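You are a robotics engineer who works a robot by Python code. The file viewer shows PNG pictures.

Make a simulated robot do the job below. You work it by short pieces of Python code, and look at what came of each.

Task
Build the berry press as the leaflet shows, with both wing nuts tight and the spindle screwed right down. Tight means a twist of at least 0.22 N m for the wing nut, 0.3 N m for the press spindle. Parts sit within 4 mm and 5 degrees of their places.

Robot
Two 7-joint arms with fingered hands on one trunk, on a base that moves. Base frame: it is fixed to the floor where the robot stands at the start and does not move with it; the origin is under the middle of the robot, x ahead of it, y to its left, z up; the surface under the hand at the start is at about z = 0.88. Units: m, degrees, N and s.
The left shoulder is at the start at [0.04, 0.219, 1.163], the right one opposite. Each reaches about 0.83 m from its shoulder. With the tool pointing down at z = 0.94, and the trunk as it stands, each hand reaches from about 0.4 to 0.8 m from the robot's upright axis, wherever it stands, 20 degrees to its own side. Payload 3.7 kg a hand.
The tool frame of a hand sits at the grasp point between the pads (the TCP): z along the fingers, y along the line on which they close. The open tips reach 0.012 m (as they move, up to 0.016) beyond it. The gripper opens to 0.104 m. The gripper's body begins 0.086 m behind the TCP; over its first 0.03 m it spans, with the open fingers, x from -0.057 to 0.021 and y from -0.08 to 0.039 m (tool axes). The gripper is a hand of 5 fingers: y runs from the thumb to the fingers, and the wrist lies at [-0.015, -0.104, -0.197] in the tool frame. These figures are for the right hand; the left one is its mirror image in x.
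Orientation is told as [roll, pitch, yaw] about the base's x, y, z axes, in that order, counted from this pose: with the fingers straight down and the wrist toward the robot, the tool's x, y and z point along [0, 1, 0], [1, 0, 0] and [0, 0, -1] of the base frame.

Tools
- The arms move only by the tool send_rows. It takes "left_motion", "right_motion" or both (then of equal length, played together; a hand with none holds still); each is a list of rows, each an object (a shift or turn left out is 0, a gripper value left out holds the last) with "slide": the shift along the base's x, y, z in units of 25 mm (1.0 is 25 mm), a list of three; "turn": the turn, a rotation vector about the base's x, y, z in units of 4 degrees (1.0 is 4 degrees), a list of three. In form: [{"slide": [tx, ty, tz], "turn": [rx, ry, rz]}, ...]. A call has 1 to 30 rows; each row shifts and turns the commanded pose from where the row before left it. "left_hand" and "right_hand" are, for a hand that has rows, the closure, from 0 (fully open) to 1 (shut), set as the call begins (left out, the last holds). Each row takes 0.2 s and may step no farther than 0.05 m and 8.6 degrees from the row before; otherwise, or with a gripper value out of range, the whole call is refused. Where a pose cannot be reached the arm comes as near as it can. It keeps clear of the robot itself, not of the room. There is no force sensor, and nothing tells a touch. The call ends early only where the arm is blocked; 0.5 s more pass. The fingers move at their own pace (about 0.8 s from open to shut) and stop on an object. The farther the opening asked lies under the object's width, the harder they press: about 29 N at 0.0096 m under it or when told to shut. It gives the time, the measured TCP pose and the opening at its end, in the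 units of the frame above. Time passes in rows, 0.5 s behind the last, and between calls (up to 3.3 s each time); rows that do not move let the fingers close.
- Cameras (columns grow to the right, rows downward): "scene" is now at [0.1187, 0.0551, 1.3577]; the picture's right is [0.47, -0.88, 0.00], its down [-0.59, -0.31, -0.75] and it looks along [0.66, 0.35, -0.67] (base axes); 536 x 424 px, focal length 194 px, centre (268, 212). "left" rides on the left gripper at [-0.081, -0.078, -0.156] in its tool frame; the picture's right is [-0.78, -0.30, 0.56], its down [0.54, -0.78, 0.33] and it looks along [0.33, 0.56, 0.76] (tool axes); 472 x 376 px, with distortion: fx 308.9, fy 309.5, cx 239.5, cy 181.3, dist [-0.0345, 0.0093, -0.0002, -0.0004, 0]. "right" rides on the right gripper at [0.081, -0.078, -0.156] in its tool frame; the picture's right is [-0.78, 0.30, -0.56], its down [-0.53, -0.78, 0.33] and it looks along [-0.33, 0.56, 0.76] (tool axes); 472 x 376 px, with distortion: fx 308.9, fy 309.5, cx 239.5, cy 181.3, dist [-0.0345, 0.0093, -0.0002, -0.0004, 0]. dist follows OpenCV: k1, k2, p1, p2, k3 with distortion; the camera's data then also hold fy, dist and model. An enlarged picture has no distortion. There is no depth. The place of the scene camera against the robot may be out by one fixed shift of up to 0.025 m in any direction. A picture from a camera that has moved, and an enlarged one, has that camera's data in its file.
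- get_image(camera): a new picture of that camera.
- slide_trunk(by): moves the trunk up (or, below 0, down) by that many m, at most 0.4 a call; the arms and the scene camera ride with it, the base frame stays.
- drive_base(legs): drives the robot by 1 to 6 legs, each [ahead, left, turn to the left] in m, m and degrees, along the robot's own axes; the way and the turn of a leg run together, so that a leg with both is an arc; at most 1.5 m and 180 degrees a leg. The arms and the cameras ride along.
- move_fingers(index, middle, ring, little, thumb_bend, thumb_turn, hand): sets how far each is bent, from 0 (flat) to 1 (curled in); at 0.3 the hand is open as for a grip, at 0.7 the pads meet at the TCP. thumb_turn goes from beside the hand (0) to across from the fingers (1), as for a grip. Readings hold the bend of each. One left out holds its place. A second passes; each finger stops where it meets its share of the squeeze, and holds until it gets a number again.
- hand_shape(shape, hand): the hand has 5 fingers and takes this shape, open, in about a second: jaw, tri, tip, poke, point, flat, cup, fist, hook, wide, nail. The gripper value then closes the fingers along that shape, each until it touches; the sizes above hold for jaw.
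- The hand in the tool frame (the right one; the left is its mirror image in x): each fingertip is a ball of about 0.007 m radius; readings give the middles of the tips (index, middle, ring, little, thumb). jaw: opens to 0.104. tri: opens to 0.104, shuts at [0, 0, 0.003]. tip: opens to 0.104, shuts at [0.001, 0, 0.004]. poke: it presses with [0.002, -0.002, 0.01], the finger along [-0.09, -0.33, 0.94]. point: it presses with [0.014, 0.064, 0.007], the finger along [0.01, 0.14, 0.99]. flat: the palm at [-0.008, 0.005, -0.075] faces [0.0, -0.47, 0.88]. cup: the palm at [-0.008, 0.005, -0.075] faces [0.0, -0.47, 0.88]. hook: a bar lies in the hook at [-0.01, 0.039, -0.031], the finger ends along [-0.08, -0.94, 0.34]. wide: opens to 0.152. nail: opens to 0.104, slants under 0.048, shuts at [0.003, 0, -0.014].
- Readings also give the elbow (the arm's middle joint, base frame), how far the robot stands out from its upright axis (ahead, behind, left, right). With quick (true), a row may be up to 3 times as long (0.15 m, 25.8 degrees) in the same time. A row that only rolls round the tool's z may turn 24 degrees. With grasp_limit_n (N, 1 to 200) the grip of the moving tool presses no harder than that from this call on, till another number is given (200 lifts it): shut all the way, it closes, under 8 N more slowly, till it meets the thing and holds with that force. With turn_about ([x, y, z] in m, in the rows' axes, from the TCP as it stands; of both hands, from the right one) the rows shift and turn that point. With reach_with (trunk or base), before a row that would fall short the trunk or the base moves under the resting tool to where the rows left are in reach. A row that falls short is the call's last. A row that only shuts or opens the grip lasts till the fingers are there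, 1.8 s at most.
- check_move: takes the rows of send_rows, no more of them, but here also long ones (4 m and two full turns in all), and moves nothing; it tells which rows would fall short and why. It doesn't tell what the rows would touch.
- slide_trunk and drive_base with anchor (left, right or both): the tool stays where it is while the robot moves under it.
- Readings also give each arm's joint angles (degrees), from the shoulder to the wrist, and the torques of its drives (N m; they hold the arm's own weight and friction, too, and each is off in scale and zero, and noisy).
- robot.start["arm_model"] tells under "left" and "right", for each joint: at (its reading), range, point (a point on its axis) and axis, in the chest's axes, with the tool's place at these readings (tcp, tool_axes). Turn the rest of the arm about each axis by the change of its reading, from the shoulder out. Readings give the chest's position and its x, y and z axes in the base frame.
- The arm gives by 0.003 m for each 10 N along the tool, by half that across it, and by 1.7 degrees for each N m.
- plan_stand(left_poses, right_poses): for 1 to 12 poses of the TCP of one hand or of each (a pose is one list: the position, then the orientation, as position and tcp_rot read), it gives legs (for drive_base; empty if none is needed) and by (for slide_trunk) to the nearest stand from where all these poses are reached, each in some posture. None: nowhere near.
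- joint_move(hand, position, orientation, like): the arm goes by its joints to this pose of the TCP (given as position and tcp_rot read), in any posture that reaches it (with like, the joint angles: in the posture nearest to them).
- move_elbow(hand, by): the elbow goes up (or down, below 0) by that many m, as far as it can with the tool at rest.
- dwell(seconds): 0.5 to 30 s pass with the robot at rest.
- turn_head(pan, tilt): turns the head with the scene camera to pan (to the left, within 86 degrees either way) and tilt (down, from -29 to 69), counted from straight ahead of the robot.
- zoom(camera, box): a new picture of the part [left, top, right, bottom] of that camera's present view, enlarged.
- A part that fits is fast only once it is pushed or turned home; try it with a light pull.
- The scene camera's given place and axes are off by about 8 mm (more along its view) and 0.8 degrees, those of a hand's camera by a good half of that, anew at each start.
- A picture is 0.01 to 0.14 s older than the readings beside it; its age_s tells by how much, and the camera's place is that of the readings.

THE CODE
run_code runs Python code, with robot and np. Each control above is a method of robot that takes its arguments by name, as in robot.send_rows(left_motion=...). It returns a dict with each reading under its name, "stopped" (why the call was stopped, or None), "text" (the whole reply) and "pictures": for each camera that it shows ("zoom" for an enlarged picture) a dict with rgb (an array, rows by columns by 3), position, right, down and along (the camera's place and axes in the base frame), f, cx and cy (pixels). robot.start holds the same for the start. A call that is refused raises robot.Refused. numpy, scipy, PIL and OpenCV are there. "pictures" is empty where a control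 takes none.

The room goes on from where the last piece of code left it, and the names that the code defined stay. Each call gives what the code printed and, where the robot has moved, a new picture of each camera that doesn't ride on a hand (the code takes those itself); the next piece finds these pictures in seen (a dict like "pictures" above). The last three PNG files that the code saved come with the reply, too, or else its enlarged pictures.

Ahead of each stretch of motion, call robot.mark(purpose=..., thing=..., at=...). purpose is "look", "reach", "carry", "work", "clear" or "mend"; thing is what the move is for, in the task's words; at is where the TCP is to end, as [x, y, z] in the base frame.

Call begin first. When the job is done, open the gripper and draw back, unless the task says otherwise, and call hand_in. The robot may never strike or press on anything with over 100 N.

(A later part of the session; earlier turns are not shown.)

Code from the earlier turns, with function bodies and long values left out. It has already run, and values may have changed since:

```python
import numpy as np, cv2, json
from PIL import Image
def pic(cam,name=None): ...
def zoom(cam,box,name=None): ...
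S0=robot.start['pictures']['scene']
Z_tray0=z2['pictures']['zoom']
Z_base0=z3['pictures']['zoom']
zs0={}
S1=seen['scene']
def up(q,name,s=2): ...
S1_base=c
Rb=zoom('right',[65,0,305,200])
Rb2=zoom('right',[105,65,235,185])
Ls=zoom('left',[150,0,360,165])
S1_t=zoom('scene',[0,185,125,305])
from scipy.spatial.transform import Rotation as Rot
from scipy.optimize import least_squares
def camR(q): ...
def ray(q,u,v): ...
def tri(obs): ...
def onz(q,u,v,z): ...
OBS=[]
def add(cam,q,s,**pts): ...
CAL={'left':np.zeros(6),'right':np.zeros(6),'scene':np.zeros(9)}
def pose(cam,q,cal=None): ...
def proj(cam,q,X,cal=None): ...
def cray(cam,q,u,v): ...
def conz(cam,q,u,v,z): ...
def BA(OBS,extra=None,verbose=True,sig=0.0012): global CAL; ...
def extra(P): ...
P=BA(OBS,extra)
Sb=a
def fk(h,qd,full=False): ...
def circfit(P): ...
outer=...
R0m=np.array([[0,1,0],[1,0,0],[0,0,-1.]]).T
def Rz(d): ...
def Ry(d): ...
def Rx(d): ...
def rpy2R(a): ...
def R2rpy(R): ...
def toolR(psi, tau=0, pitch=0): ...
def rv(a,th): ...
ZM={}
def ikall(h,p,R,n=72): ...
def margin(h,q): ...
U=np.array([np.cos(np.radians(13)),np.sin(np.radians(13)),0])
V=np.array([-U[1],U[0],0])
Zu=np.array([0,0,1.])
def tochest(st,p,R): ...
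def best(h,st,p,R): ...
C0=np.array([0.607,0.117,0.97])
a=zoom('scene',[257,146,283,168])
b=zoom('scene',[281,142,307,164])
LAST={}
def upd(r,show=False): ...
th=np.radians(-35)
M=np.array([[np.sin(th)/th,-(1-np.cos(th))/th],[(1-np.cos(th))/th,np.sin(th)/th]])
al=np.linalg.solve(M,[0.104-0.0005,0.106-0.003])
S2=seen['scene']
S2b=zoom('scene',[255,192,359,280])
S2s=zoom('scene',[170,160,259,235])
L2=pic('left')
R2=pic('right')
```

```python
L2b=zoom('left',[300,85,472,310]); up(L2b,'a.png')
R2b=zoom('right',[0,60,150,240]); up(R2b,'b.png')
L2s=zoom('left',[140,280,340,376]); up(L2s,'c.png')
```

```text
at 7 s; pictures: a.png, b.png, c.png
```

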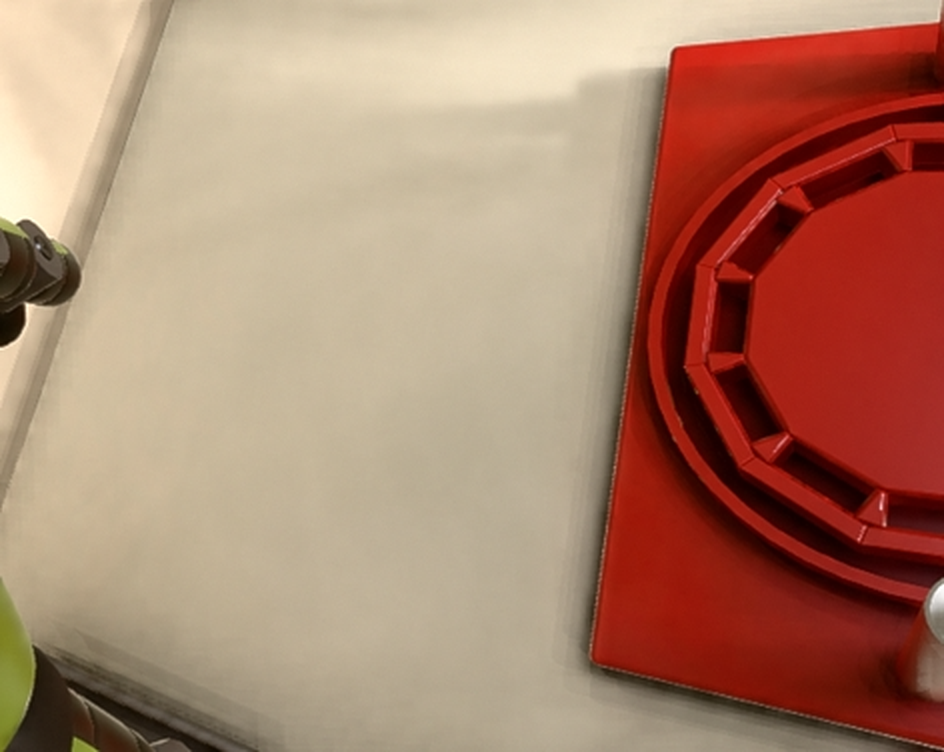

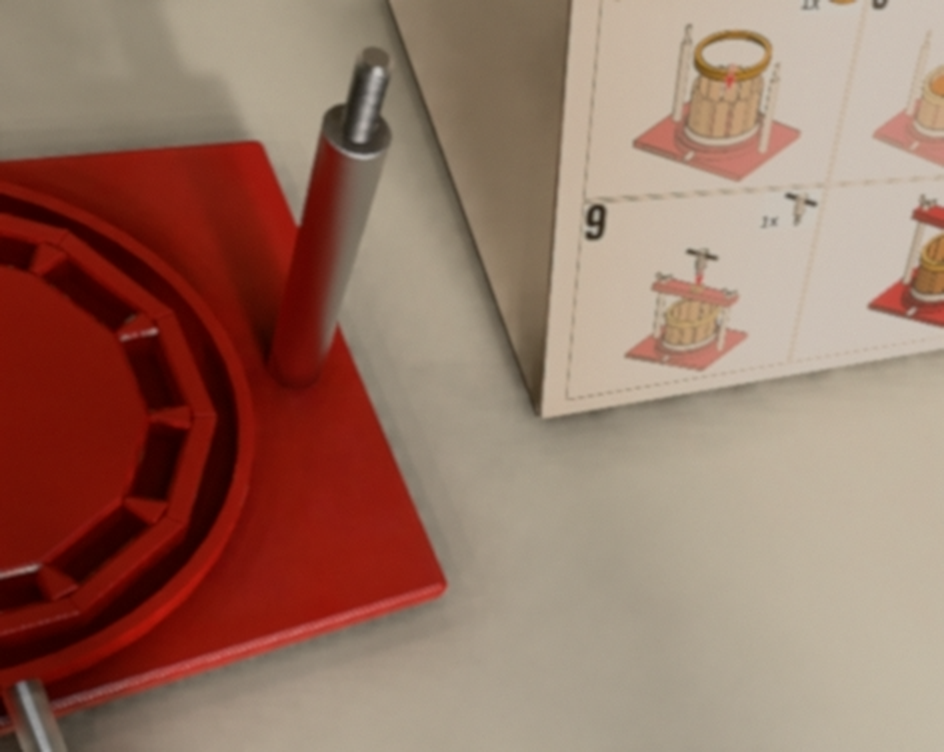

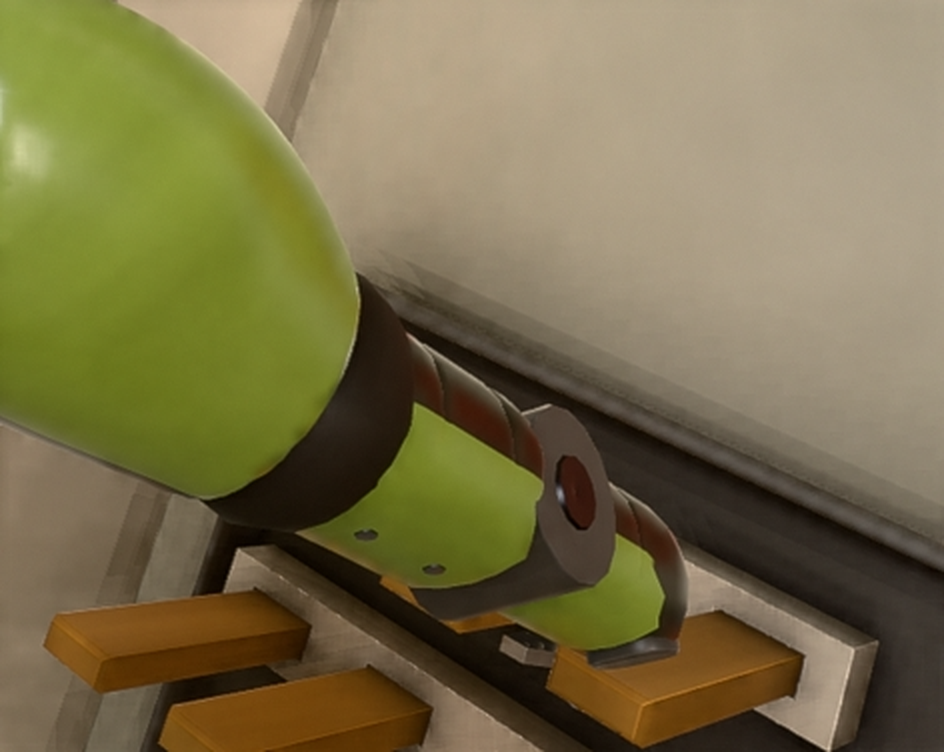

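```python
for q in [S0,S1,Z_tray0,Z_base0,S1_base,S1_t,Sb]+list(zs0.values()): q['hd']=0.0
HD=-34.3
def pose(cam,q,cal=None):
    c=(cal or CAL)[cam]; R=camR(q); p=np.array(q['position'])+R@c[:3]
    if cam=='scene': p=p+Rz(q.get('hd',HD))@c[6:9]
    R=R@Rot.from_rotvec(c[3:6]).as_matrix()
    d=(cal or CAL).get(vkey(q))
    if d is not None: p=p+d[:3]; R=Rot.from_rotvec(d[3:]).as_matrix()@R
    return p,R
def vkey(q): return tuple(np.round(np.r_[q['position'],q['along']],4))
add('scene',S2b,2,O1=(392,290),O0=(495,286),O11=(597,322),O10=(676,394),O9=(711,485),O8=(679,580),O7=(583,640),O6=(457,647),O5=(340,600),O4=(261,512),O3=(248,416),O2=(298,336),rodL=(149,73),rodR=(938,39),shL=(151,164),shR=(908,128),BL=(86,305),BR=(752,271),FR=(933,716),spout=(540,783))
add('right',Rb2,2,**{f'O{k%12}':uv for k,uv in zip(range(2,-10,-1),outer)})
add('right',Rb,2,shL=(303,123),shR=(806,391))
add('left',L2b,2,O0=(697,266),O1=(685,367),O2=(741,469),O3=(858,541),O11=(771,179),O10=(893,125),BR=(675,48),BL=(594,660))
add('right',R2b,2,O11=(68,232),O10=(171,311),O9=(216,415),O8=(183,528),O7=(82,618),BR=(260,142),FR=(445,583),rodR=(374,57),shR=(357,131))
add('scene',S2s,2,A0=(254,335),A1=(300,240),A2=(343,154),A3=(381,76),B0=(458,336),B1=(493,241),B2=(527,155),B3=(559,76),C0=(662,337),C1=(688,242),C2=(713,155),C3=(735,77),hf=(439,684),cfl=(394,643),cfr=(513,643),sp=(600,592),blkFL=(565,835),blkFR=(703,837),rAbl=(279,631),rAbr=(356,631),wn2=(636,464))
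add('left',L2s,2,C0=(595,699),C3=(78,652))
add('left',Ls,2,wn2=(508,320))
from scipy.sparse import lil_matrix
def BA(OBS,extra=None,verbose=True,sig=0.0008,show=None):
    global CAL
    names=sorted(set(o[2] for o in OBS)); names=[n for n in names if sum(o[2]==n for o in OBS)>1]
    X0=np.array([tri([cray(c,q,u,v) for c,q,m,u,v in OBS if m==n])[0] for n in names])
    idx={n:i for i,n in enumerate(names)}
    groups={}
    for c,q,m,u,v in OBS:
        if m in idx: groups.setdefault(id(q),[c,q,[],[]]); groups[id(q)][2].append(idx[m]); groups[id(q)][3].append((u,v))
    keys=sorted(set(vkey(g[1]) for g in groups.values())); nk=21+6*len(keys)
    def unpack(x):
        cal={'left':x[:6],'right':x[6:12],'scene':x[12:21]}
        for i,k in enumerate(keys): cal[k]=x[21+6*i:27+6*i]
        return cal,x[nk:].reshape(-1,3)
    pri=np.r_[[.003]*3,[.005]*3,[.003]*3,[.005]*3,[.005,.005,.007],[.008]*3,[.015]*3,np.tile([.0003]*3+[.0009]*3,len(keys))]
    def res(x):
        cal,X=unpack(x); r=[x[:nk]/pri]
        for c,q,ii,uv in groups.values():
            r.append(((proj(c,q,X[ii],cal)-np.array(uv))/q['f']/sig).ravel())
        if extra: r.append(extra({n:X[i] for n,i in idx.items()}))
        return np.concatenate(r)
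    s=least_squares(res,np.r_[CAL['left'],CAL['right'],CAL['scene'],np.zeros(nk-21),X0.ravel()],loss='soft_l1',f_scale=2,x_scale=0.01,max_nfev=25)
    CAL,X=unpack(s.x); P={n:X[i] for n,i in idx.items()}
    cov=np.linalg.pinv(s.jac.T@s.jac); sd=np.sqrt(np.diag(cov))
    if verbose:
        for k in ('left','right','scene'): print(k,CAL[k])
        print('sd',sd[:21])
        for n in names:
            if show is None or n in show: print(n,P[n],sd[nk+3*idx[n]:nk+3+3*idx[n]])
        for c,q,ii,uv in groups.values(): print(c,round(q['f']),np.round(CAL[vkey(q)]*1000,1),np.round(np.linalg.norm(proj(c,q,X[ii])-np.array(uv),axis=1),1))
    return P
def extra(P):
    r=[]
    for grp in ([f'{a}{i}' for a in 'ABC' for i in range(4)],['hf','hn','cfl','cfr','cnl','cnr'],['blkFL','blkFR','rAbl','rAbr'],['FL','FR','BL','BR'],[f'O{k}' for k in range(12)],['rodL','rodR'],['shL','shR'],['wn1','wn2']):
        z=np.array([P[g][2] for g in grp]); r+=list((z-z.mean())/0.0003)
    r+=list((P['rodL']-P['shL'])[:2]/0.0003)+list((P['rodR']-P['shR'])[:2]/0.0003)
    O=np.array([P[f'O{k}'] for k in range(12)]);c=O.mean(0)
    r+=list(((P['shL']+P['shR'])/2-c)[:2]/0.0003)
    w=(O[:,0]-c[0]+1j*(O[:,1]-c[1]))*np.exp(-1j*np.radians(30*np.arange(12))); w=w-w.mean()
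    r+=list(w.real/0.0002)+list(w.imag/0.0002)
    r.append((np.linalg.norm(P['shL']-P['shR'])-np.linalg.norm(P['hf']-P['hn']))/0.0003)
    return np.array(r)
import time;t=time.time()
P=BA(OBS,extra);print(time.time()-t)
```

```text
left [-0.0024 -0.002   0.0014  0.005   0.0031 -0.0019]
right [-0.0049  0.0002 -0.0026  0.0018 -0.0021 -0.0006]
scene [-0.0044  0.0028  0.0028 -0.0023 -0.0047  0.0023 -0.0033  0.004  -0.0094]
sd [0.0026 0.0021 0.0024 0.0027 0.0026 0.0026 0.0019 0.0016 0.002  0.0024 0.002  0.0027 0.0012 0.0042 0.0037 0.0016 0.0026 0.0022 0.0015 0.0015 0.0059]
A0 [0.6647 0.5085 0.9812] [0.0031 0.0037 0.0031]
A1 [0.7112 0.5189 0.9811] [0.0033 0.0038 0.0031]
A2 [0.759  0.5297 0.9811] [0.0036 0.004  0.0031]
A3 [0.8072 0.5413 0.981 ] [0.0038 0.0041 0.0031]
B0 [0.6789 0.4492 0.9808] [0.003  0.0034 0.0031]
B1 [0.7253 0.4599 0.981 ] [0.0033 0.0035 0.0031]
B2 [0.7733 0.4711 0.9809] [0.0035 0.0037 0.0031]
B3 [0.8205 0.4818 0.981 ] [0.0038 0.0038 0.0031]
BL [0.6492 0.2608 0.8925] [0.0026 0.0025 0.0034]
BR [0.7207 0.0324 0.8926] [0.0029 0.0019 0.0034]
C0 [0.6916 0.3898 0.981 ] [0.0029 0.0031 0.0031]
C1 [0.7395 0.4013 0.9808] [0.0032 0.0033 0.0031]
C2 [0.7874 0.4121 0.9808] [0.0035 0.0034 0.0031]
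C3 [0.8365 0.4259 0.9806] [0.0039 0.0037 0.0031]
FL [0.4788 0.2076 0.8924] [0.0018 0.0021 0.0034]
FR [ 0.5516 -0.0202  0.8925] [0.002  0.0014 0.0034]
O0 [0.6715 0.123  0.9142] [0.0026 0.002  0.0033]
O1 [0.6606 0.1582 0.9143] [0.0026 0.0021 0.0033]
O10 [0.6379 0.0596 0.9144] [0.0024 0.0017 0.0033]
O11 [0.6632 0.0867 0.9143] [0.0026 0.0019 0.0033]
O2 [0.6331 0.1836 0.9142] [0.0025 0.0022 0.0033]
O3 [0.5973 0.1917 0.914 ] [0.0023 0.0021 0.0033]
O4 [0.5615 0.1809 0.9141] [0.0021 0.002  0.0033]
O5 [0.5363 0.1534 0.9141] [0.002  0.0019 0.0033]
O6 [0.5281 0.1173 0.9142] [0.0019 0.0017 0.0033]
O7 [0.5389 0.082  0.914 ] [0.0019 0.0016 0.0033]
O8 [0.566 0.057 0.914] [0.0021 0.0016 0.0033]
O9 [0.6028 0.0485 0.9145] [0.0022 0.0016 0.0033]
blkFL [0.5813 0.3899 0.883 ] [0.0025 0.003  0.0034]
blkFR [0.5904 0.3513 0.883 ] [0.0025 0.0028 0.0034]
bush [0.5147 0.4186 0.9088] [0.0023 0.0031 0.0033]
cfl [0.6265 0.4635 0.9008] [0.0028 0.0035 0.0033]
cfr [0.635  0.4287 0.9007] [0.0028 0.0033 0.0033]
cnl [0.3943 0.4092 0.9005] [0.0019 0.0029 0.0033]
cnr [0.4035 0.3744 0.9006] [0.0018 0.0028 0.0033]
hf [0.6135 0.4423 0.9007] [0.0027 0.0033 0.0033]
hn [0.4169 0.3964 0.9007] [0.0019 0.0029 0.0033]
rAbl [0.6376 0.5142 0.8831] [0.003  0.0038 0.0034]
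rAbr [0.6426 0.4908 0.883 ] [0.003  0.0037 0.0034]
rodL [0.5703 0.2171 1.0743] [0.0023 0.0022 0.0028]
rodR [0.63   0.0241 1.0744] [0.0023 0.0016 0.0028]
shL [0.5703 0.2169 1.0435] [0.0023 0.0022 0.0029]
shR [0.6298 0.0239 1.0433] [0.0023 0.0016 0.0029]
sp [0.6057 0.3752 0.9609] [0.0026 0.0029 0.0031]
spout [0.5015 0.0893 0.898 ] [0.002  0.0016 0.0037]
wn1 [0.5276 0.3412 0.8934] [0.0022 0.0027 0.0034]
wn2 [0.7287 0.4285 0.8935] [0.0034 0.0034 0.0034]
left 684 [-0.2  0.   0.5  0.2 -0.5  1.3] [0.6 0.5 0.6 0.3 0.9 0.4 0.1 0.  0.5 0.4 0.3 0.2 0.9 0.3 0.3 0.5 0.5 0.6 0.7 0.6 0.5]
scene 1174 [ 0.8  0.4 -0.  -0.3 -0.1  0.1] [1.  1.4 1.  1.1 0.6 1.3 1.2 1.1 1.6 0.6 0.7 2.2 0.4 0.5 0.4 1.1 1.1 2.6 0.5 1.3 0.2]
scene 685 [-0.2 -0.   0.   0.1 -0.5 -0.2] [1.  0.7 0.4 0.3 0.4 0.4 0.5 0.4 0.1 0.6 0.6 2.5 0.3 0.8 0.2 0.1 0.5 0.4 0.5 0.6 0.9]
left 572 [-0.2  0.   0.5  0.2 -0.5  1.3] [0.1 0.1 0.4 0.3 0.9 0.1 0.3 0.5 0.2 0.2 0.3]
scene 1299 [ 0.8  0.4 -0.  -0.3 -0.1  0.1] [0.3 0.3 1.  0.4 1.8 0.6 1.9 0.5 0.5 0.4]
right 572 [-0.2 -0.3  0.1 -1.4  0.8 -0. ] [0.6 0.7 0.5 0.5 0.4 0.1 0.7 0.3 1.5]
scene 865 [-0.2 -0.   0.   0.1 -0.5 -0.2] [0.2 0.6 1.3]
scene 747 [ 0.8  0.4 -0.  -0.3 -0.1  0.1] [1.1 1.4 2.1 0.6 0.8]
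scene 934 [-0.6 -0.1  0.   0.1  0.4  0.1] [3.1 0.7 1.7 2.1 0.8 0.4 1.1 0.2 1.7 0.4 1.4 0.7 0.5 1.1 0.5 1.3 0.5 2.2 0.5 1.3]
right 961 [-0.2 -0.3  0.1 -1.4  0.8 -0. ] [2.3 1.9 0.8 0.7 0.6 2.4 1.  0.8 1.2 0.6 0.7 1.1]
left 507 [ 0.2 -0.1 -0.5 -0.   0.5 -1.4] [0.6 0.6 1.  1.4 0.2 0.6 0.5 0.4]
right 634 [ 0.4  0.2 -0.1  0.6 -1.8  0.1] [0.2 1.2 0.5 1.7 2.4 0.2 0.3 0.5 0.3]
scene 1096 [-0.6 -0.1  0.   0.1  0.4  0.1] [1.2 1.3 0.4 0.6 0.7 0.8 0.2 0.7 1.3 0.5 0.5 4.2 0.4 1.  1.  1.2 1.2 1.4 1.  0.8 1. ]
left 718 [ 0.2 -0.1 -0.5 -0.   0.5 -1.4] [  0.6 115. ]
8.810445547103882
at 7 s; pictures: none, as the robot has not moved
```

```python
OBS=[o for o in OBS if not (o[1] is L2s and o[2]=='C3')]
P=BA(OBS,extra,verbose=False)
Lh0=zoom('scene',[205,70,295,170]); 
robot.mark(purpose='reach',thing='stave',at=[0.692,0.390,0.972])
r=upd(robot.hand_shape(shape='tri',hand='left'),True)
Lh1=zoom('scene',[205,70,295,170]); 
Image.fromarray(np.hstack([Lh0['rgb'],Lh1['rgb']])).resize((1608,636),Image.LANCZOS).save('a.png')
pic('left','b.png');
```

```text
clock: 7.4
left_position: [0.6834, 0.2754, 1.1308]
left_tcp_rot: [-0.1, 0.2, -34.3]
left_opening: 0.102
left_shape: tri
left_bend: [0.31, 0.3, 0.93, 0.93, 0.3, 0.97]
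left_fingertips: [[-0.009, 0.0579, 0.0031], [0.0097, 0.0588, 0.0035], [0.0253, -0.0064, -0.052], [0.0373, -0.0092, -0.0574], [-0.0003, -0.0595, 0.0024]]
left_joint angles: [19.1, 67.7, 27.8, 111.8, 72.9, -105.3, 10.6]
left_joint torques: [6.5, 12.0, 4.25, 1.26, -0.1, 0.74, 0.0]
left_elbow: [0.47, 0.4765, 1.1039]
right_position: [0.4344, -0.0417, 1.2047]
right_tcp_rot: [-0.1, 0.2, -34.4]
right_opening: 0.1036
right_shape: jaw
right_bend: [0.3, 0.3, 0.3, 0.3, 0.3, 0.97]
right_fingertips: [[0.0058, 0.058, 0.0031], [-0.0115, 0.0592, 0.0042], [-0.0275, 0.0583, 0.0009], [-0.0433, 0.0566, -0.0191], [0.0002, -0.0588, 0.0018]]
right_joint angles: [139.9, 8.0, -95.7, 107.3, -78.8, 82.6, -82.0]
right_joint torques: [9.86, 2.83, 4.54, -4.71, -0.83, 0.13, 0.03]
right_elbow: [0.1691, -0.2361, 1.4428]
trunk travel left (down, up): [-0.44, 0.032]
robot x, y, heading: [0.1029, 0.1041, -34.3]
stands out: [0.458, 0.315, 0.585, 0.298]
chest position: [0.1069, 0.1046, 1.2029]
chest axes: [[0.825, -0.5651, -0.0012], [0.5651, 0.825, -0.0023], [0.0023, 0.0012, 1.0]]
head pan, tilt: [48.0, 44.0]
at 7 s; pictures: scene, a.png, b.png
```

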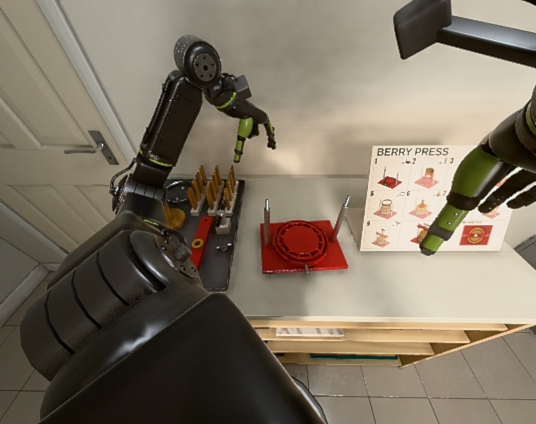

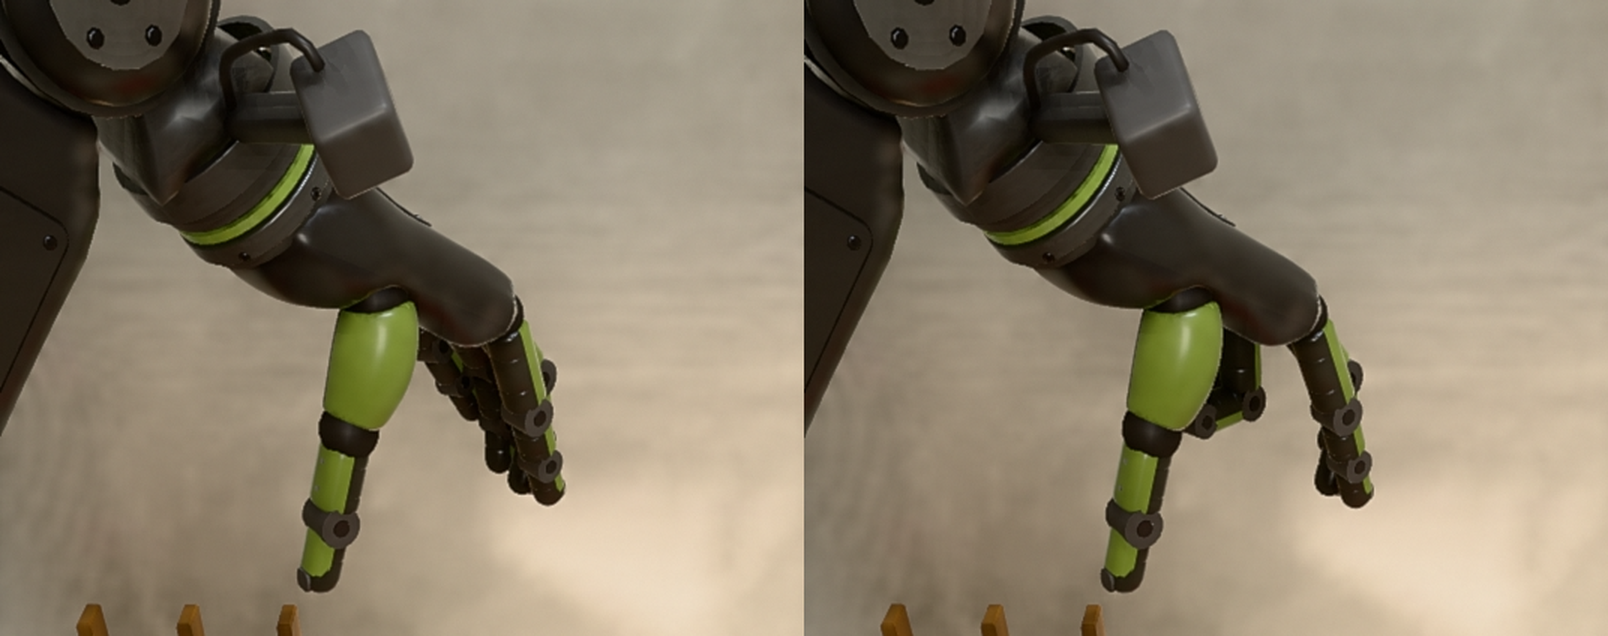

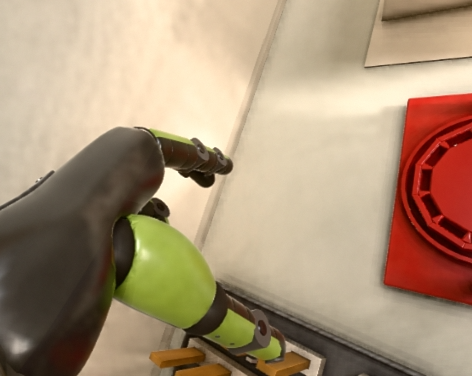

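```python
def R2par(R,near=0):
    # R = Rz(psi) R0m Ry(-tau) Rx(-pitch)
    M=R0m.T@R  # = Rz(-psi) Ry(-tau) Rx(-pitch)
    a=-Rot.from_matrix(M).as_euler('ZYX',degrees=True)
    a[0]=(a[0]-near+180)%360-180+near
    return a
PSI={'left':-34.3,'right':-34.4}
def meas(h):
    a=R2par(rpy2R(LAST[h+'_tcp_rot']),PSI[h]); return np.r_[LAST[h+'_position'],a]
def PR(w): return np.array(w[:3]),toolR(*w[3:6])
def dense(W,rad=0.04):
    W=[np.array(w,float) for w in W]; pts=[W[0]]
    def L(a,b): return max(np.linalg.norm((a-b)[:3]),np.abs((a-b)[3:]).max()/200,1e-9)
    for i in range(1,len(W)-1):
        r=rad[i-1] if hasattr(rad,'__len__') else rad
        a=W[i]+(W[i-1]-W[i])*min(0.5 if i>1 else 0.9,r/L(W[i],W[i-1])); b=W[i]+(W[i+1]-W[i])*min(0.5 if i<len(W)-2 else 0.9,r/L(W[i],W[i+1]))
        for t in np.linspace(0,1,25): pts.append((1-t)**2*a+2*t*(1-t)*W[i]+t*t*b)
    pts.append(W[-1]); return np.array(pts)
def sample(W,v=0.04,w=8.0,rad=0.04,n=None,ease=(2,2)):
    D=dense(W,rad); Rs=Rot.from_matrix(np.array([toolR(*d[3:]) for d in D]))
    ang=np.maximum(np.degrees((Rs[1:]*Rs[:-1].inv()).magnitude()),np.linalg.norm(np.diff(D[:,3:],axis=0),axis=1))
    c=np.r_[0,np.cumsum(np.maximum(np.linalg.norm(np.diff(D[:,:3],axis=0),axis=1)/v,ang/w)+1e-9)]
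    def prof(n):
        k=np.arange(n); return np.minimum(1,np.minimum((k+1)/(ease[0]+1),(n-k)/(ease[1]+1)))
    if n is None:
        n=1
        while prof(n).sum()<c[-1]: n+=1
    s=np.cumsum(prof(n)); s=s/s[-1]*c[-1]
    return np.array([[np.interp(t,c,D[:,j]) for j in range(6)] for t in s])
def torows(w0,Ws):
    rows=[];p,R=PR(w0)
    for w in Ws:
        p2,R2=PR(w)
        rows.append({'slide':[float(x) for x in (p2-p)/0.025],'turn':[float(x) for x in np.degrees(Rot.from_matrix(R2@R.T).as_rotvec())/4]}); p,R=p2,R2
    return rows
def plan(h,W,start=None,**k):
    w0=meas(h) if start is None else start; Ws=sample([w0]+list(W),**k); return torows(w0,Ws),Ws
def brief(h='left'):
    print(h,'t',LAST['clock'],np.round(meas(h),4),'open',LAST[h+'_opening'],'q',LAST[h+'_joint angles'],'el',LAST[h+'_elbow'],'chest z',LAST['chest position'][2])
def chk(**k):
    t=robot.check_move(**k)['text']; return t
def go(h,W,hand=None,check=True,extra={},**k):
    rows,Ws=plan(h,W,**k)
    if check and len(rows)<=30:
        t=chk(**{h+'_motion':rows})
        if not t.startswith('every row'): print(t); raise RuntimeError('not in reach')
    for i in range(0,len(rows),30):
        a={h+'_motion':rows[i:i+30]}; a.update(extra)
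        if hand is not None: a[h+'_hand']=float(hand)
        r=upd(robot.send_rows(**a)); PSI[h]=Ws[min(i+29,len(Ws)-1)][3]
        if r.get('stopped'): break
    brief(h); return r
print(meas('left'),meas('right'))
for uv in [(548,687),(556,655),(640,707),(637,746)]: print(conz('left',L2s,uv[0]/2,uv[1]/2,0.981))
for uv in [(226,362),(247,312),(279,312),(259,362),(641,362),(652,314),(682,314),(672,362)]: print(conz('scene',S2s,uv[0]/2,uv[1]/2,0.980))
# right observer pose
wr=np.array([0.47,-0.24,1.06,62,0,15]);p,R=PR(wr)
cam=p+R@[0.081,-0.078,-0.156]; Rc=R@np.array([[-0.78,0.30,-0.56],[-0.53,-0.78,0.33],[-0.33,0.56,0.76]]).T
for X in ([0.6,0.12,0.914],P['rodL'],P['rodR']):
    Y=Rc.T@(X-cam);print(cam,Y[:2]/Y[2]*309+[239,181],Y[2])
wl=np.r_[P['C0'][:2],1.03,103,0,0]
rl,Wl=plan('left',[np.r_[P['C0'][:2],1.10,90,0,0],wl]); rr,Wr=plan('right',[wr],n=len(rl))
print(len(rl)); print(chk(left_motion=rl,right_motion=rr))
```

```text
[  0.6834   0.2754   1.1308 -34.2997   0.1     -0.2   ] [  0.4344  -0.0417   1.2047 -34.3997   0.1     -0.2   ]
[0.7023 0.3963 0.981 ]
[0.704 0.39  0.981]
[0.683  0.3853 0.981 ]
[0.6799 0.3916 0.981 ]
[0.6533 0.5108 0.98  ]
[0.6765 0.5173 0.98  ]
[0.6787 0.5079 0.98  ]
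[0.6556 0.5014 0.98  ]
[0.6814 0.3923 0.98  ]
[0.7037 0.3982 0.98  ]
[0.7057 0.3894 0.98  ]
[0.6835 0.3835 0.98  ]
[ 0.3442 -0.3041  1.1905] [193.7886  81.7981] 0.5365723087328054
[ 0.3442 -0.3041  1.1905] [222.7431 -42.0412] 0.4731148442368474
[ 0.3442 -0.3041  1.1905] [288.4463  54.4602] 0.4149771606834069
20
left hand would fall short: row 12, 13, 14, 15, 16, 17 (row 12: joint 6 at its end (1 is at the shoulder); short by 0.005 m and 5.0 degrees; another posture of the arm reaches the last pose; with reach_with the robot looks for a place from which the rows are in reach)
right hand would fall short: row 14, 15, 16, 17, 18, 19, 20 (row 14: joint 7 at its end (1 is at the shoulder); short by 0.013 m and 5.0 degrees; another posture of the arm reaches the last pose; with reach_with the robot looks for a place from which the rows are in reach)
left fingertips at the last pose, as now bent (base frame): [[0.688, 0.449, 1.029], [0.67, 0.446, 1.028], [0.669, 0.378, 1.084], [0.658, 0.373, 1.089], [0.705, 0.333, 1.029]]
right fingertips at the last pose, as now bent (base frame): [[0.488, -0.189, 1.075], [0.504, -0.196, 1.074], [0.518, -0.205, 1.078], [0.528, -0.218, 1.096], [0.441, -0.292, 1.046]]
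at 7 s; pictures: scene
```

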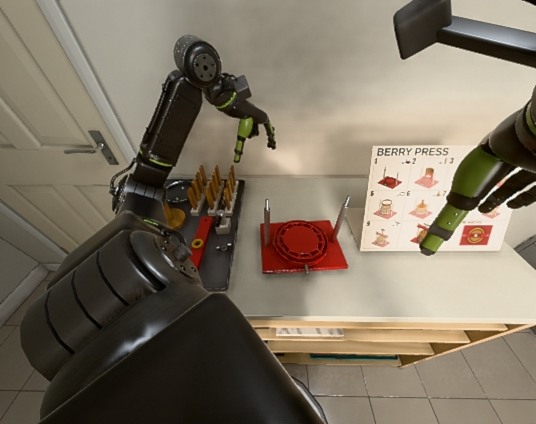

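```python
def chest():
    Rc=np.array(LAST['chest axes']).T;u,_,vt=np.linalg.svd(Rc);return np.array(LAST['chest position']),u@vt
def postures(h,w,n=72):
    c,Rc=chest();p,R=PR(w);q,el=ikall(h,Rc.T@(p-c),Rc.T@R,n);return q,el@Rc.T+c
def swiv(h,w,el):
    c,Rc=chest();S=c+Rc@ZM[h]['pts'][1];p,R=PR(w)
    Wp=p+R@(ZM[h]['T'].T@(ZM[h]['pts'][5]-ZM[h]['P']));a=(Wp-S)/np.linalg.norm(Wp-S)
    dn=-Zu-a*(-a[2]);dn/=np.linalg.norm(dn);out=np.cross(a,dn)*(1 if h=='left' else -1)
    return np.degrees(np.arctan2((el-S)@out,(el-S)@dn))
def table(h,w,sign,label=''):
    q,el=postures(h,w,360)
    if len(q)==0: print(label,'none');return
    k=(np.sign(q[:,5])==sign)&(q[:,1]<90) if sign else np.ones(len(q),bool); k2=(np.sign(q[:,5])==sign)&(q[:,1]>=90)
    s=swiv(h,w,el);m=margin(h,q);o=[]
    for kk in (k,k2):
        o.append(' '.join('%3d'%(m[kk][np.abs(s[kk]-a)<1.5].max()) if (np.abs(s[kk]-a)<1.5).any() else '  .' for a in range(0,181,15)))
    print('%-14s'%label,o[0],'|',o[1])
print(swiv('left',meas('left'),np.array(LAST['left_elbow'])),swiv('right',meas('right'),np.array(LAST['right_elbow'])))
print(' '*14,' '.join('%3d'%a for a in range(0,181,15)))
BC=np.array([0.600,0.120,0.0])
for n in ('C0','A0','C2','A3'): table('left',np.r_[P[n][:2],0.972,103,0,0],-1,n+' 103')
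for n in ('C0','A0','C1','C2','B2'): table('left',np.r_[P[n][:2],0.972,-77,0,0],-1,n+' -77')
for ps in (103,70,40,10,-20,-50,-77): table('left',np.r_[0.66,0.3,1.12,ps,0,0],-1,'mid %d'%ps)
for ps in range(-163,140,30):
    for s in (1,-1): table('left',np.r_[(BC+s*0.058*Rz(ps)[:,0])[:2],0.99,ps,0,0],-1,f'{ps} {"out" if s>0 else "in"}')
```

```text
41.71773328339449 130.9920878664265
                 0  15  30  45  60  75  90 105 120 135 150 165 180
C0 103           .   .   .   .   .   .   .   5   .   .   .   .   . |   .   .   .   .   .   .   .   8  19  22  15   4   .
A0 103           .   .   .   .   .   .   .   .   .   .   1   4   8 |   .   .   .   .   .   .   3  13  25  30  21  13   4
C2 103           .   .   .   .   .   .   4  12   6   .   .   .   . |   .   .   .   .   .   .   .   .   3  10  12   9   1
A3 103          13  10   9   9  10  13  17  22  11   .   .   .   . |   .   .   .   .   .   .   .   .   .   2   4   4   2
C0 -77           .   .   4  14  24  23   .   .   .   .   .  10  16 |   .   .   .   .  14  22  42  29  14   .   .  10  13
A0 -77           .   .   .   7  15  10   .   .   .   .   .   .  13 |   .   .   .   7  15  23  31  27  13   .   .   2  16
C1 -77           .   .   7  15  24  32  16   .   .   .   .   3   8 |   .   .   .   .   .   .  23  27  11   .   .   8  18
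C2 -77           1   5  11  17  22  28  33  24   .   .   .   .   . |   .   .   .   .   .   .   .   .   9   .   .   7  10
B2 -77           2   5   9  14  18  22  26  24   1   .   .   .   . |   .   .   .   .   .   .   .   .   4   .   .   5   6
mid 103          .   .   .   .   .   .   .   .   .   .   .   .   . |   .   .   .   .   .   .   .   .   4  11   0   .   .
mid 70           .   .   .   .   .   .   .   .   .   .   .   .   . |   .   .   .   .   .   .   .   3  16  10   .   .   .
mid 40           .   .   .   .   .   .   .   .   .   .   .   .   . |   .   .   .   .   .   .   7  20  21   9   .   .   .
mid 10           .   .   .   .   5   .   .   .   .   .   .   .   . |   .   .   .   .   .  17  18  18  18   6   .   .   .
mid -20          .   .   .  10  22   .   .   .   .   .   .   .   . |   .   .   .   .  22  23  23  23  16   5   .   .   .
mid -50          .   .   2  15  27   .   .   .   .   .   .   .   2 |   .   .   .   .  28  34  34  27  18   3   .   .   .
mid -77          .   .   .  10  21   .   .   .   .   .   .   .   6 |   .   .   .   .  18  32  36  23   9   .   .   .   .
-163 out         .   .   .   .   5  16  26  30   6   .   .   .   . |   .   .   .   .   .   .   .   .  11   6   .   .   .
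-163 in          .   .   .   .   .   5  13  20  12   .   .   .   . |   .   .   .   .   .   .   .   .   1   7   .   .   .
-133 out         .   .   .   9  21  33  37  24   0   .   .   .   . |   .   .   .   .   .   .   .   2  15   .   .   .   .
-133 in          .   .   .   0  11  21  31  22   .   .   .   .   . |   .   .   .   .   .   .   .   3  15   0   .   .   .
-103 out         .   .   7  20  32  32  32  21   .   .   .   .   . |   .   .   .   .   .   .   .   6  22   3   0   .   .
-103 in          .   .   1  14  26  35  35   .   .   .   .   .   . |   .   .   .   .   .   .   .  35  19   .   .   1   .
-73 out          .   3  14  25  26  26  26  15   .   .   .   .   . |   .   .   .   .   .   .   .  11  26  15   2   .   .
-73 in           .   .   9  16  16  16   .   .   .   .   .   .   . |   .   .   .   .   .   1  16  16  16  16   9   .   .
-43 out          .   4  11  21  21  21  21  15   .   .   .   .   . |   .   .   .   .   .   .   .  12  21  14   2   .   .
-43 in           .   .   0   0   0   0   .   .   .   .   .   .   . |   .   .   .   .   .   .   0   0   0   0   0   .   .
-13 out          .   .   2   8  16  19  19  19   .   .   .   .   . |   .   .   .   .   .   .   .   8  19  13   0   .   .
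-13 in none
17 out           .   .   .   .   .   5  15  20   2   .   .   .   . |   .   .   .   .   .   .   .   2  19  10   .   .   .
17 in            .   .   .   .   .   .   1   4   4   .   .   .   . |   .   .   .   .   .   .   .   .   4   0   .   .   .
47 out           .   .   .   .   .   .   .  11   7   .   .   .   . |   .   .   .   .   .   .   .   .  14   7   .   .   .
47 in            .   .   .   .   .   .   .   6  10   7   .   .   . |   .   .   .   .   .   .   .   .   1   .   .   .   .
77 out           .   .   .   .   .   .   .   4   5   .   .   .   . |   .   .   .   .   .   .   .   .   5   5   .   .   .
77 in            .   .   .   .   .   .   .   .   .   2   .   .   . |   .   .   .   .   .   .   .   .   .   .   .   .   .
107 out          .   .   .   .   .   .   .   3   2   .   .   .   . |   .   .   .   .   .   .   .   .   2   .   .   .   .
107 in           .   .   .   .   .   .   .   0   .   .   .   .   . |   .   .   .   .   .   .   .   .   .   .   .   .   .
137 out          .   .   .   .   .   .   .   9  11   .   .   .   . |   .   .   .   .   .   .   .   .   8   6   .   .   .
137 in           .   .   .   .   .   .   .   2   9   5   .   .   . |   .   .   .   .   .   .   .   .   .   .   .   .   .
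at 7 s; pictures: none, as the robot has not moved
```

```python
def toolpose(h): return np.array(LAST[h+'_position']),rpy2R(LAST[h+'_tcp_rot'])
def ontool(cam,q,u,v,x,tp):
    o,d=cray(cam,q,u,v);p,R=tp;o=R.T@(o-p);d=R.T@d;return o+d*(x-o[0])/d[0]
tp=toolpose('left')
for n,uv,x in [('knuckle',(1318,285),-.012),('prox0',(1330,322),-.009),('PIPout',(1362,412),-.012),('DIPout',(1372,465),-.012),('tipc',(1357,490),-.009),('PIP',(1347,417),-.017),('DIP',(1358,467),-.017),('MCP',(1305,312),-.012),
  ('th0',(1142,315),-.008),('th1',(1128,400),-.004),('th2',(1124,430),0),('th3',(1107,512),0),('thtip',(1124,572),0),('IP',(1145,528),-.009),('thMCP',(1153,435),0),('thin',(1222,340),-.008),('rPIP',(1253,404),.018),('rDIP',(1205,424),.018),('rPIPout',(1265,404),.02),('heel',(1110,300),0),('heel2',(1050,272),0.01)]:
    print(n,ontool('scene',Lh1,(uv[0]-804)/1.5,uv[1]/1.5,x,tp))
def track(h,Ws,q0=None,pref=None):
    q0=np.array(LAST[h+'_joint angles'] if q0 is None else q0);out=[]
    for w in Ws:
        q,el=postures(h,w,120)
        if len(q)==0: out.append(None);continue
        c=np.abs(q-q0).max(1)*0.5-np.minimum(margin(h,q),25)
        i=np.argmin(c);q0=q[i];out.append((q0,el[i],swiv(h,w,el[i])))
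    return out
Ws=[np.r_[(BC+0.058*Rz(ps)[:,0])[:2],0.99,ps,0,0] for ps in range(-43,-260,-15)]
for w,o in zip(Ws,track('left',Ws,[60,80,10,110,60,-80,0])): print(w[3],np.round(o[0]),o[1],round(o[2]))
```

```text
knuckle [-0.012   0.0327 -0.0924]
prox0 [-0.009   0.0415 -0.0764]
PIPout [-0.012   0.0568 -0.038 ]
DIPout [-0.012   0.0634 -0.0132]
tipc [-0.009   0.0576 -0.0027]
PIP [-0.017   0.0436 -0.0411]
DIP [-0.017   0.0503 -0.018 ]
MCP [-0.012   0.026  -0.0843]
th0 [-0.008  -0.0448 -0.0984]
th1 [-0.004  -0.0517 -0.07  ]
th2 [ 0.     -0.0522 -0.058 ]
th3 [-0.    -0.064 -0.03 ]
thtip [ 0.     -0.0598 -0.0035]
IP [-0.009  -0.0537 -0.0234]
thMCP [ 0.     -0.0398 -0.0525]
thin [-0.008  -0.0109 -0.082 ]
rPIP [ 0.018   0.0233 -0.0415]
rDIP [ 0.018  -0.002  -0.0404]
rPIPout [ 0.02    0.0313 -0.0387]
heel [-0.     -0.0518 -0.1029]
heel2 [ 0.01   -0.0676 -0.1128]
-43.0 [ 30.  55. -18. 122.  52. -87.  29.] [0.4972 0.4108 1.052 ] 56
-58.0 [ 34.  61. -24. 120.  64. -77.  17.] [0.5026 0.4263 1.0789] 63
-73.0 [ 45.  67. -39. 117.  78. -67.   2.] [0.5103 0.4394 1.1188] 72
-88.0 [ 52.  69. -47. 114.  90. -65. -15.] [0.5157 0.4384 1.1338] 76
-103.0 [ 44.  62. -34. 111.  94. -77. -31.] [0.5163 0.4201 1.0999] 67
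-118.0 [ 40.  55. -26. 109.  97. -90. -44.] [0.5163 0.3949 1.069 ] 58
-133.0 [ 50.  59. -40. 106. 107. -89. -58.] [0.5284 0.4005 1.1025] 66
-148.0 [ 62.  62. -57. 104. 115. -91. -73.] [0.5391 0.3999 1.1361] 75
-163.0 [ 72.  62. -69. 103. 120. -95. -86.] [0.5468 0.3929 1.1576] 81
-178.0 [ 81.  61. -81. 102. 122. -99. -99.] [0.553  0.3846 1.1786] 86
-193.0 [  93.   59.  -97.  102.  124. -101. -114.] [0.5578 0.3752 1.2109] 94
-208.0 [ 104.   56. -112.  103.  124. -102. -129.] [0.5595 0.3634 1.2432] 102
-223.0 [ 117.   51. -129.  104.  124. -100. -145.] [0.5562 0.3453 1.2864] 114
-238.0 [ 119.   49. -132.  106.  118. -101. -158.] [0.5549 0.3391 1.2966] 116
-253.0 [ 113.   52. -123.  109.  107. -108. -167.] [0.5585 0.3487 1.2741] 110
at 7 s; pictures: none, as the robot has not moved
```

```python
CT={'right':(np.array([0.081,-0.078,-0.156]),np.array([[-0.78,0.30,-0.56],[-0.53,-0.78,0.33],[-0.33,0.56,0.76]]).T),
    'left':(np.array([-0.081,-0.078,-0.156]),np.array([[-0.78,-0.30,0.56],[0.54,-0.78,0.33],[0.33,0.56,0.76]]).T)}
def pix(h,w,X):
    p,R=PR(w);c=p+R@CT[h][0];Y=(np.atleast_2d(X)-c)@(R@CT[h][1]);return Y[:,:2]/Y[:,2:]*309+[239,181],c
T=np.array([[0.6,0.12,0.914],[0.54,0.10,0.914],[0.66,0.14,0.914],[0.58,0.18,0.914],[0.62,0.06,0.914],P['rodL']+[0,0,0.03],P['rodR']+[0,0,0.03],[0.6,0.12,1.14]])
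rng=np.random.default_rng(0);res=[]
for i in range(40000):
    w=np.r_[rng.uniform([0.3,-0.35,1.0],[0.52,-0.14,1.2]),rng.uniform([-20,-40,-10],[60,40,45])]
    uv,c=pix('right',w,T)
    if (uv[:,0]<15).any() or (uv[:,1]<15).any() or (uv[:,1]>360).any() or (uv[:,0]>455).any(): continue
    if ((uv[:,0]>230)&(uv[:,1]>105)).any() or ((uv[:,0]>180)&(uv[:,1]>270)).any(): continue
    d=T[0]-c;az=np.degrees(np.arctan2(d[1],d[0]))
    if az<55 or np.linalg.norm(d)>0.56: continue
    q,el=postures('right',w,36)
    k=(q[:,5]>0)&(q[:,6]<0)&(q[:,4]<30)
    if not k.any(): continue
    m=margin('right',q[k]);j=np.argmax(m)
    res.append((m[j],np.round(w,2),az,np.linalg.norm(d),q[k][j],el[k][j]))
res.sort(key=lambda r:-r[0])
for r in res[:12]: print(round(r[0]),r[1],round(r[2]),round(r[3],2),np.round(r[4]),np.round(r[5],2))
```

```text
7 [  0.48  -0.16   1.14  21.77 -39.04   2.68] 62 0.55 [  65.   19.  -33.   85.  -87.   92. -165.] [ 0.2  -0.34  1.09]
3 [  0.49  -0.15   1.15  26.94 -27.38  11.38] 56 0.55 [  70.   24.  -41.   93.  -87.   80. -169.] [ 0.18 -0.36  1.12]
3 [  0.51  -0.14   1.15  21.97 -34.04  -5.62] 66 0.54 [  77.   12.  -42.   72.  -86.   95. -169.] [ 0.24 -0.32  1.15]
3 [  0.48  -0.15   1.14  27.49 -26.96  10.38] 55 0.54 [  68.   25.  -41.   95.  -87.   81. -169.] [ 0.18 -0.36  1.11]
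0 [  0.45  -0.18   1.07  24.35 -39.42  19.17] 55 0.54 [  42.   24.  -20.  101.  -92.   81. -172.] [ 0.12 -0.32  1.  ]
0 [  0.51  -0.15   1.14  29.48 -35.6   23.98] 59 0.53 [  59.   21.  -32.   92.  -89.   73. -172.] [ 0.17 -0.34  1.06]
at 7 s; pictures: none, as the robot has not moved
```

```python
res=[]
for i in range(60000):
    w=np.r_[rng.uniform([0.3,-0.35,1.0],[0.50,-0.14,1.2]),rng.uniform([10,-30,-10],[90,30,45])]
    uv,c=pix('right',w,T)
    if (uv[:,0]<25).any() or (uv[:,1]<25).any() or (uv[:,1]>350).any() or (uv[:,0]>445).any(): continue
    if ((uv[:,0]>230)&(uv[:,1]>105)).any() or ((uv[:,0]>180)&(uv[:,1]>270)).any(): continue
    d=T[0]-c;az=np.degrees(np.arctan2(d[1],d[0]))
    if az<60 or np.linalg.norm(d)>0.54: continue
    q,el=postures('right',w,36)
    k=(q[:,5]<0)&(q[:,1]<90)&(el[:,2]>1.02)
    if not k.any(): continue
    m=margin('right',q[k]);j=np.argmax(m)
    res.append((m[j],np.round(w,2),az,np.linalg.norm(d),q[k][j],el[k][j],c))
res.sort(key=lambda r:-r[0])
for r in res[:14]: print(round(r[0]),r[1],round(r[2]),round(r[3],2),np.round(r[4]),np.round(r[5],2),np.round(r[6],2))
for uv in [(360,250),(496,250),(372,146),(504,146)]: print([conz('scene',S2,*uv,z) for z in (0.88,1.05)])
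```

```text
39 [ 0.49 -0.19  1.06 67.77 -1.72 31.29] 61 0.54 [ 66.  30. -54.  76. 125. -75. -64.] [ 0.15 -0.37  1.1 ] [ 0.36 -0.3   1.15]
37 [  0.49  -0.19   1.05  65.2  -11.22  32.26] 62 0.54 [ 66.  29. -55.  73. 127. -77. -58.] [ 0.15 -0.36  1.1 ] [ 0.37 -0.3   1.16]
32 [  0.48  -0.19   1.04  72.02 -10.15  33.81] 63 0.54 [ 66.  26. -55.  68. 129. -83. -64.] [ 0.17 -0.36  1.09] [ 0.38 -0.31  1.14]
[array([ 0.626 , -0.0612,  0.88  ]), array([0.4899, 0.0035, 1.05  ])]
[array([ 0.7224, -0.4637,  0.88  ]), array([ 0.5535, -0.2621,  1.05  ])]
[array([ 1.3751, -0.1916,  0.88  ]), array([ 0.9842, -0.0826,  1.05  ])]
[array([ 1.541 , -0.9062,  0.88  ]), array([ 1.0937, -0.5541,  1.05  ])]
at 7 s; pictures: none, as the robot has not moved
```

```python
res=[]
T2=T[:7]
for i in range(30000):
    w=np.r_[rng.uniform([0.42,-0.25,1.05],[0.52,-0.12,1.2]),rng.uniform([5,-50,-10],[35,-20,25])]
    uv,c=pix('right',w,T2)
    if (uv[:,0]<15).any() or (uv[:,1]<15).any() or (uv[:,1]>360).any() or (uv[:,0]>455).any(): continue
    if ((uv[:,0]>230)&(uv[:,1]>105)).any() or ((uv[:,0]>180)&(uv[:,1]>270)).any(): continue
    d=T[0]-c;az=np.degrees(np.arctan2(d[1],d[0]))
    if az<60 or np.linalg.norm(d)>0.56: continue
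    q,el=postures('right',w,24)
    k=(q[:,5]>0)&(q[:,6]<0)&(q[:,4]<30)&(el[:,2]>1.05)
    if not k.any(): continue
    m=margin('right',q[k]);j=np.argmax(m)
    res.append((m[j],np.round(w,2),az,np.linalg.norm(d),q[k][j],el[k][j],c))
res.sort(key=lambda r:-r[0])
for r in res[:8]: print(round(r[0]),r[1],round(r[2]),round(r[3],2),np.round(r[4]),np.round(r[5],2),np.round(r[6],2))
wr=res[0][1]; print(pix('right',wr,T))
wl=np.r_[P['C0'][:2],1.04,-77,0,0]
rr,Wr=plan('right',[wr]); rl,Wl=plan('left',[wl],n=len(rr))
print(len(rl)); print(chk(left_motion=rl,right_motion=rr))
```

```text
25 [  0.49  -0.12   1.15   7.77 -43.78  -3.49] 61 0.53 [  66.   18.  -37.   92.  -90.   86. -147.] [ 0.2  -0.33  1.1 ] [ 0.43 -0.18  1.32]
25 [  0.5   -0.13   1.14   6.6  -47.19  -0.7 ] 63 0.53 [  65.   20.  -37.   91.  -90.   81. -147.] [ 0.19 -0.34  1.09] [ 0.43 -0.2   1.31]
24 [  0.51  -0.12   1.17   7.39 -44.16  -5.63] 65 0.55 [  72.   14.  -37.   83.  -89.   89. -148.] [ 0.22 -0.33  1.12] [ 0.45 -0.19  1.34]
23 [  0.46  -0.14   1.14   7.07 -47.33  -8.09] 61 0.56 [  65.   23.  -37.   92.  -82.   88. -149.] [ 0.18 -0.35  1.09] [ 0.41 -0.22  1.32]
23 [  0.51  -0.13   1.16  11.96 -46.31   6.55] 62 0.54 [  66.   19.  -37.   91.  -90.   78. -149.] [ 0.2  -0.34  1.09] [ 0.43 -0.19  1.32]
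23 [  0.5   -0.12   1.13   8.28 -47.28  -2.86] 63 0.52 [  64.   18.  -38.   90.  -89.   83. -149.] [ 0.2  -0.33  1.08] [ 0.44 -0.19  1.3 ]
22 [  0.49  -0.14   1.16  11.76 -47.92   3.77] 61 0.56 [  60.   14.  -24.   92.  -95.   91. -150.] [ 0.21 -0.31  1.07] [ 0.42 -0.22  1.32]
22 [  0.47  -0.15   1.15   5.91 -44.22  -9.97] 63 0.56 [  69.   21.  -37.   88.  -84.   91. -150.] [ 0.19 -0.35  1.11] [ 0.43 -0.22  1.33]
(array([[163.2858, 188.9483],
       [151.5041, 222.6175],
       [173.5606, 159.5853],
       [129.128 , 187.409 ],
       [199.2352, 190.5684],
       [ 37.854 , 100.9871],
       [188.5184, 100.5411],
       [ 92.0431,  75.601 ]]), array([ 0.4294, -0.1813,  1.3219]))
10
every row is in reach
left fingertips at the last pose, as now bent (base frame): [[0.695, 0.332, 1.039], [0.713, 0.335, 1.038], [0.714, 0.403, 1.094], [0.725, 0.407, 1.099], [0.678, 0.448, 1.04]]
right fingertips at the last pose, as now bent (base frame): [[0.543, -0.106, 1.152], [0.545, -0.117, 1.139], [0.547, -0.132, 1.131], [0.55, -0.156, 1.134], [0.428, -0.131, 1.154]]
at 7 s; pictures: scene
```

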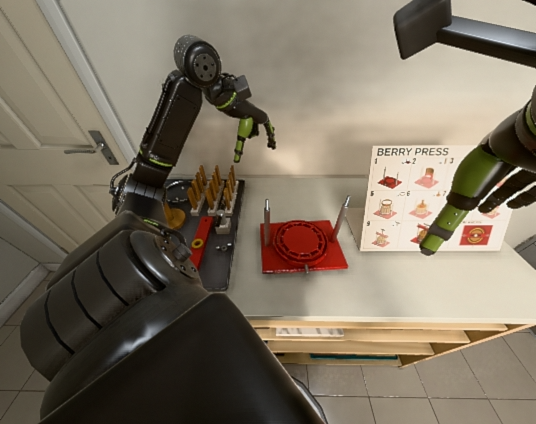

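```python
wr=np.array([0.48,-0.15,1.12,7,-46,-2.]); print(pix('right',wr,T))
wl=np.r_[P['C0'][:2],1.015,-77,0,0]
rr,Wr=plan('right',[wr],n=12); rl,Wl=plan('left',[np.r_[P['C0'][:2],1.07,-77,0,0],wl],n=12)
t=chk(left_motion=rl,right_motion=rr); print(t)
assert t.startswith('every')
robot.mark(purpose='reach',thing='stave',at=[0.692,0.390,0.972])
upd(robot.send_rows(left_motion=rl,right_motion=rr,left_hand=0.72),True)
PSI.update(left=-77,right=7)
L3=pic('left'); R3=pic('right')
Image.fromarray(np.hstack([L3['rgb'],R3['rgb']])).save('c.png')
```

```text
(array([[147.31  , 179.2128],
       [134.9471, 212.0545],
       [158.005 , 150.8017],
       [113.3921, 179.6039],
       [183.1046, 178.8001],
       [ 13.3364,  88.6365],
       [160.2911,  77.6479],
       [ 62.5611,  56.2134]]), array([ 0.4151, -0.2162,  1.2885]))
every row is in reach
left fingertips at the last pose, as now bent (base frame): [[0.695, 0.332, 1.014], [0.713, 0.335, 1.013], [0.714, 0.403, 1.069], [0.725, 0.408, 1.074], [0.678, 0.448, 1.014]]
right fingertips at the last pose, as now bent (base frame): [[0.533, -0.137, 1.123], [0.536, -0.148, 1.11], [0.538, -0.162, 1.101], [0.539, -0.187, 1.103], [0.418, -0.159, 1.122]]
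clock: 11.1
left_position: [0.6924, 0.3911, 1.017]
left_tcp_rot: [-0.2, -0.3, -76.8]
left_opening: 0.0298
left_shape: tri
left_bend: [0.58, 0.59, 0.95, 0.96, 0.59, 1.0]
left_fingertips: [[-0.0083, 0.0215, 0.0031], [0.0093, 0.022, 0.0033], [0.0249, -0.0074, -0.0549], [0.0374, -0.0074, -0.0617], [-0.0001, -0.0221, 0.0022]]
left_joint angles: [-12.0, 65.6, 47.8, 83.5, 94.1, -101.1, -57.6]
left_joint torques: [4.3, 15.51, 5.21, 2.95, 0.78, 0.34, 0.09]
left_elbow: [0.4178, 0.5086, 1.0859]
right_position: [0.476, -0.1508, 1.1228]
right_tcp_rot: [46.2, 1.1, 8.4]
right_opening: 0.1036
right_shape: jaw
right_bend: [0.3, 0.3, 0.3, 0.3, 0.3, 0.97]
right_fingertips: [[0.0058, 0.058, 0.0031], [-0.0115, 0.0592, 0.0042], [-0.0275, 0.0583, 0.0009], [-0.0433, 0.0566, -0.0191], [0.0002, -0.0588, 0.0018]]
right_joint angles: [90.8, 39.9, -82.6, 94.4, -54.6, 52.1, -161.4]
right_joint torques: [14.47, -0.74, 7.2, -0.51, 0.36, -0.76, 0.01]
right_elbow: [0.1146, -0.4004, 1.2129]
left joints allow a turn about the tool's z of: [30.0, -220.0]
right joints allow a turn about the tool's z of: [140.0, -10.0]
trunk travel left (down, up): [-0.44, 0.032]
robot x, y, heading: [0.1029, 0.1041, -34.3]
stands out: [0.542, 0.314, 0.71, 0.475]
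chest position: [0.1054, 0.1047, 1.2038]
chest axes: [[0.8251, -0.5651, -0.0015], [0.5651, 0.8251, -0.0016], [0.0021, 0.0004, 1.0]]
head pan, tilt: [48.0, 44.0]
at 11 s; pictures: scene, c.png
```

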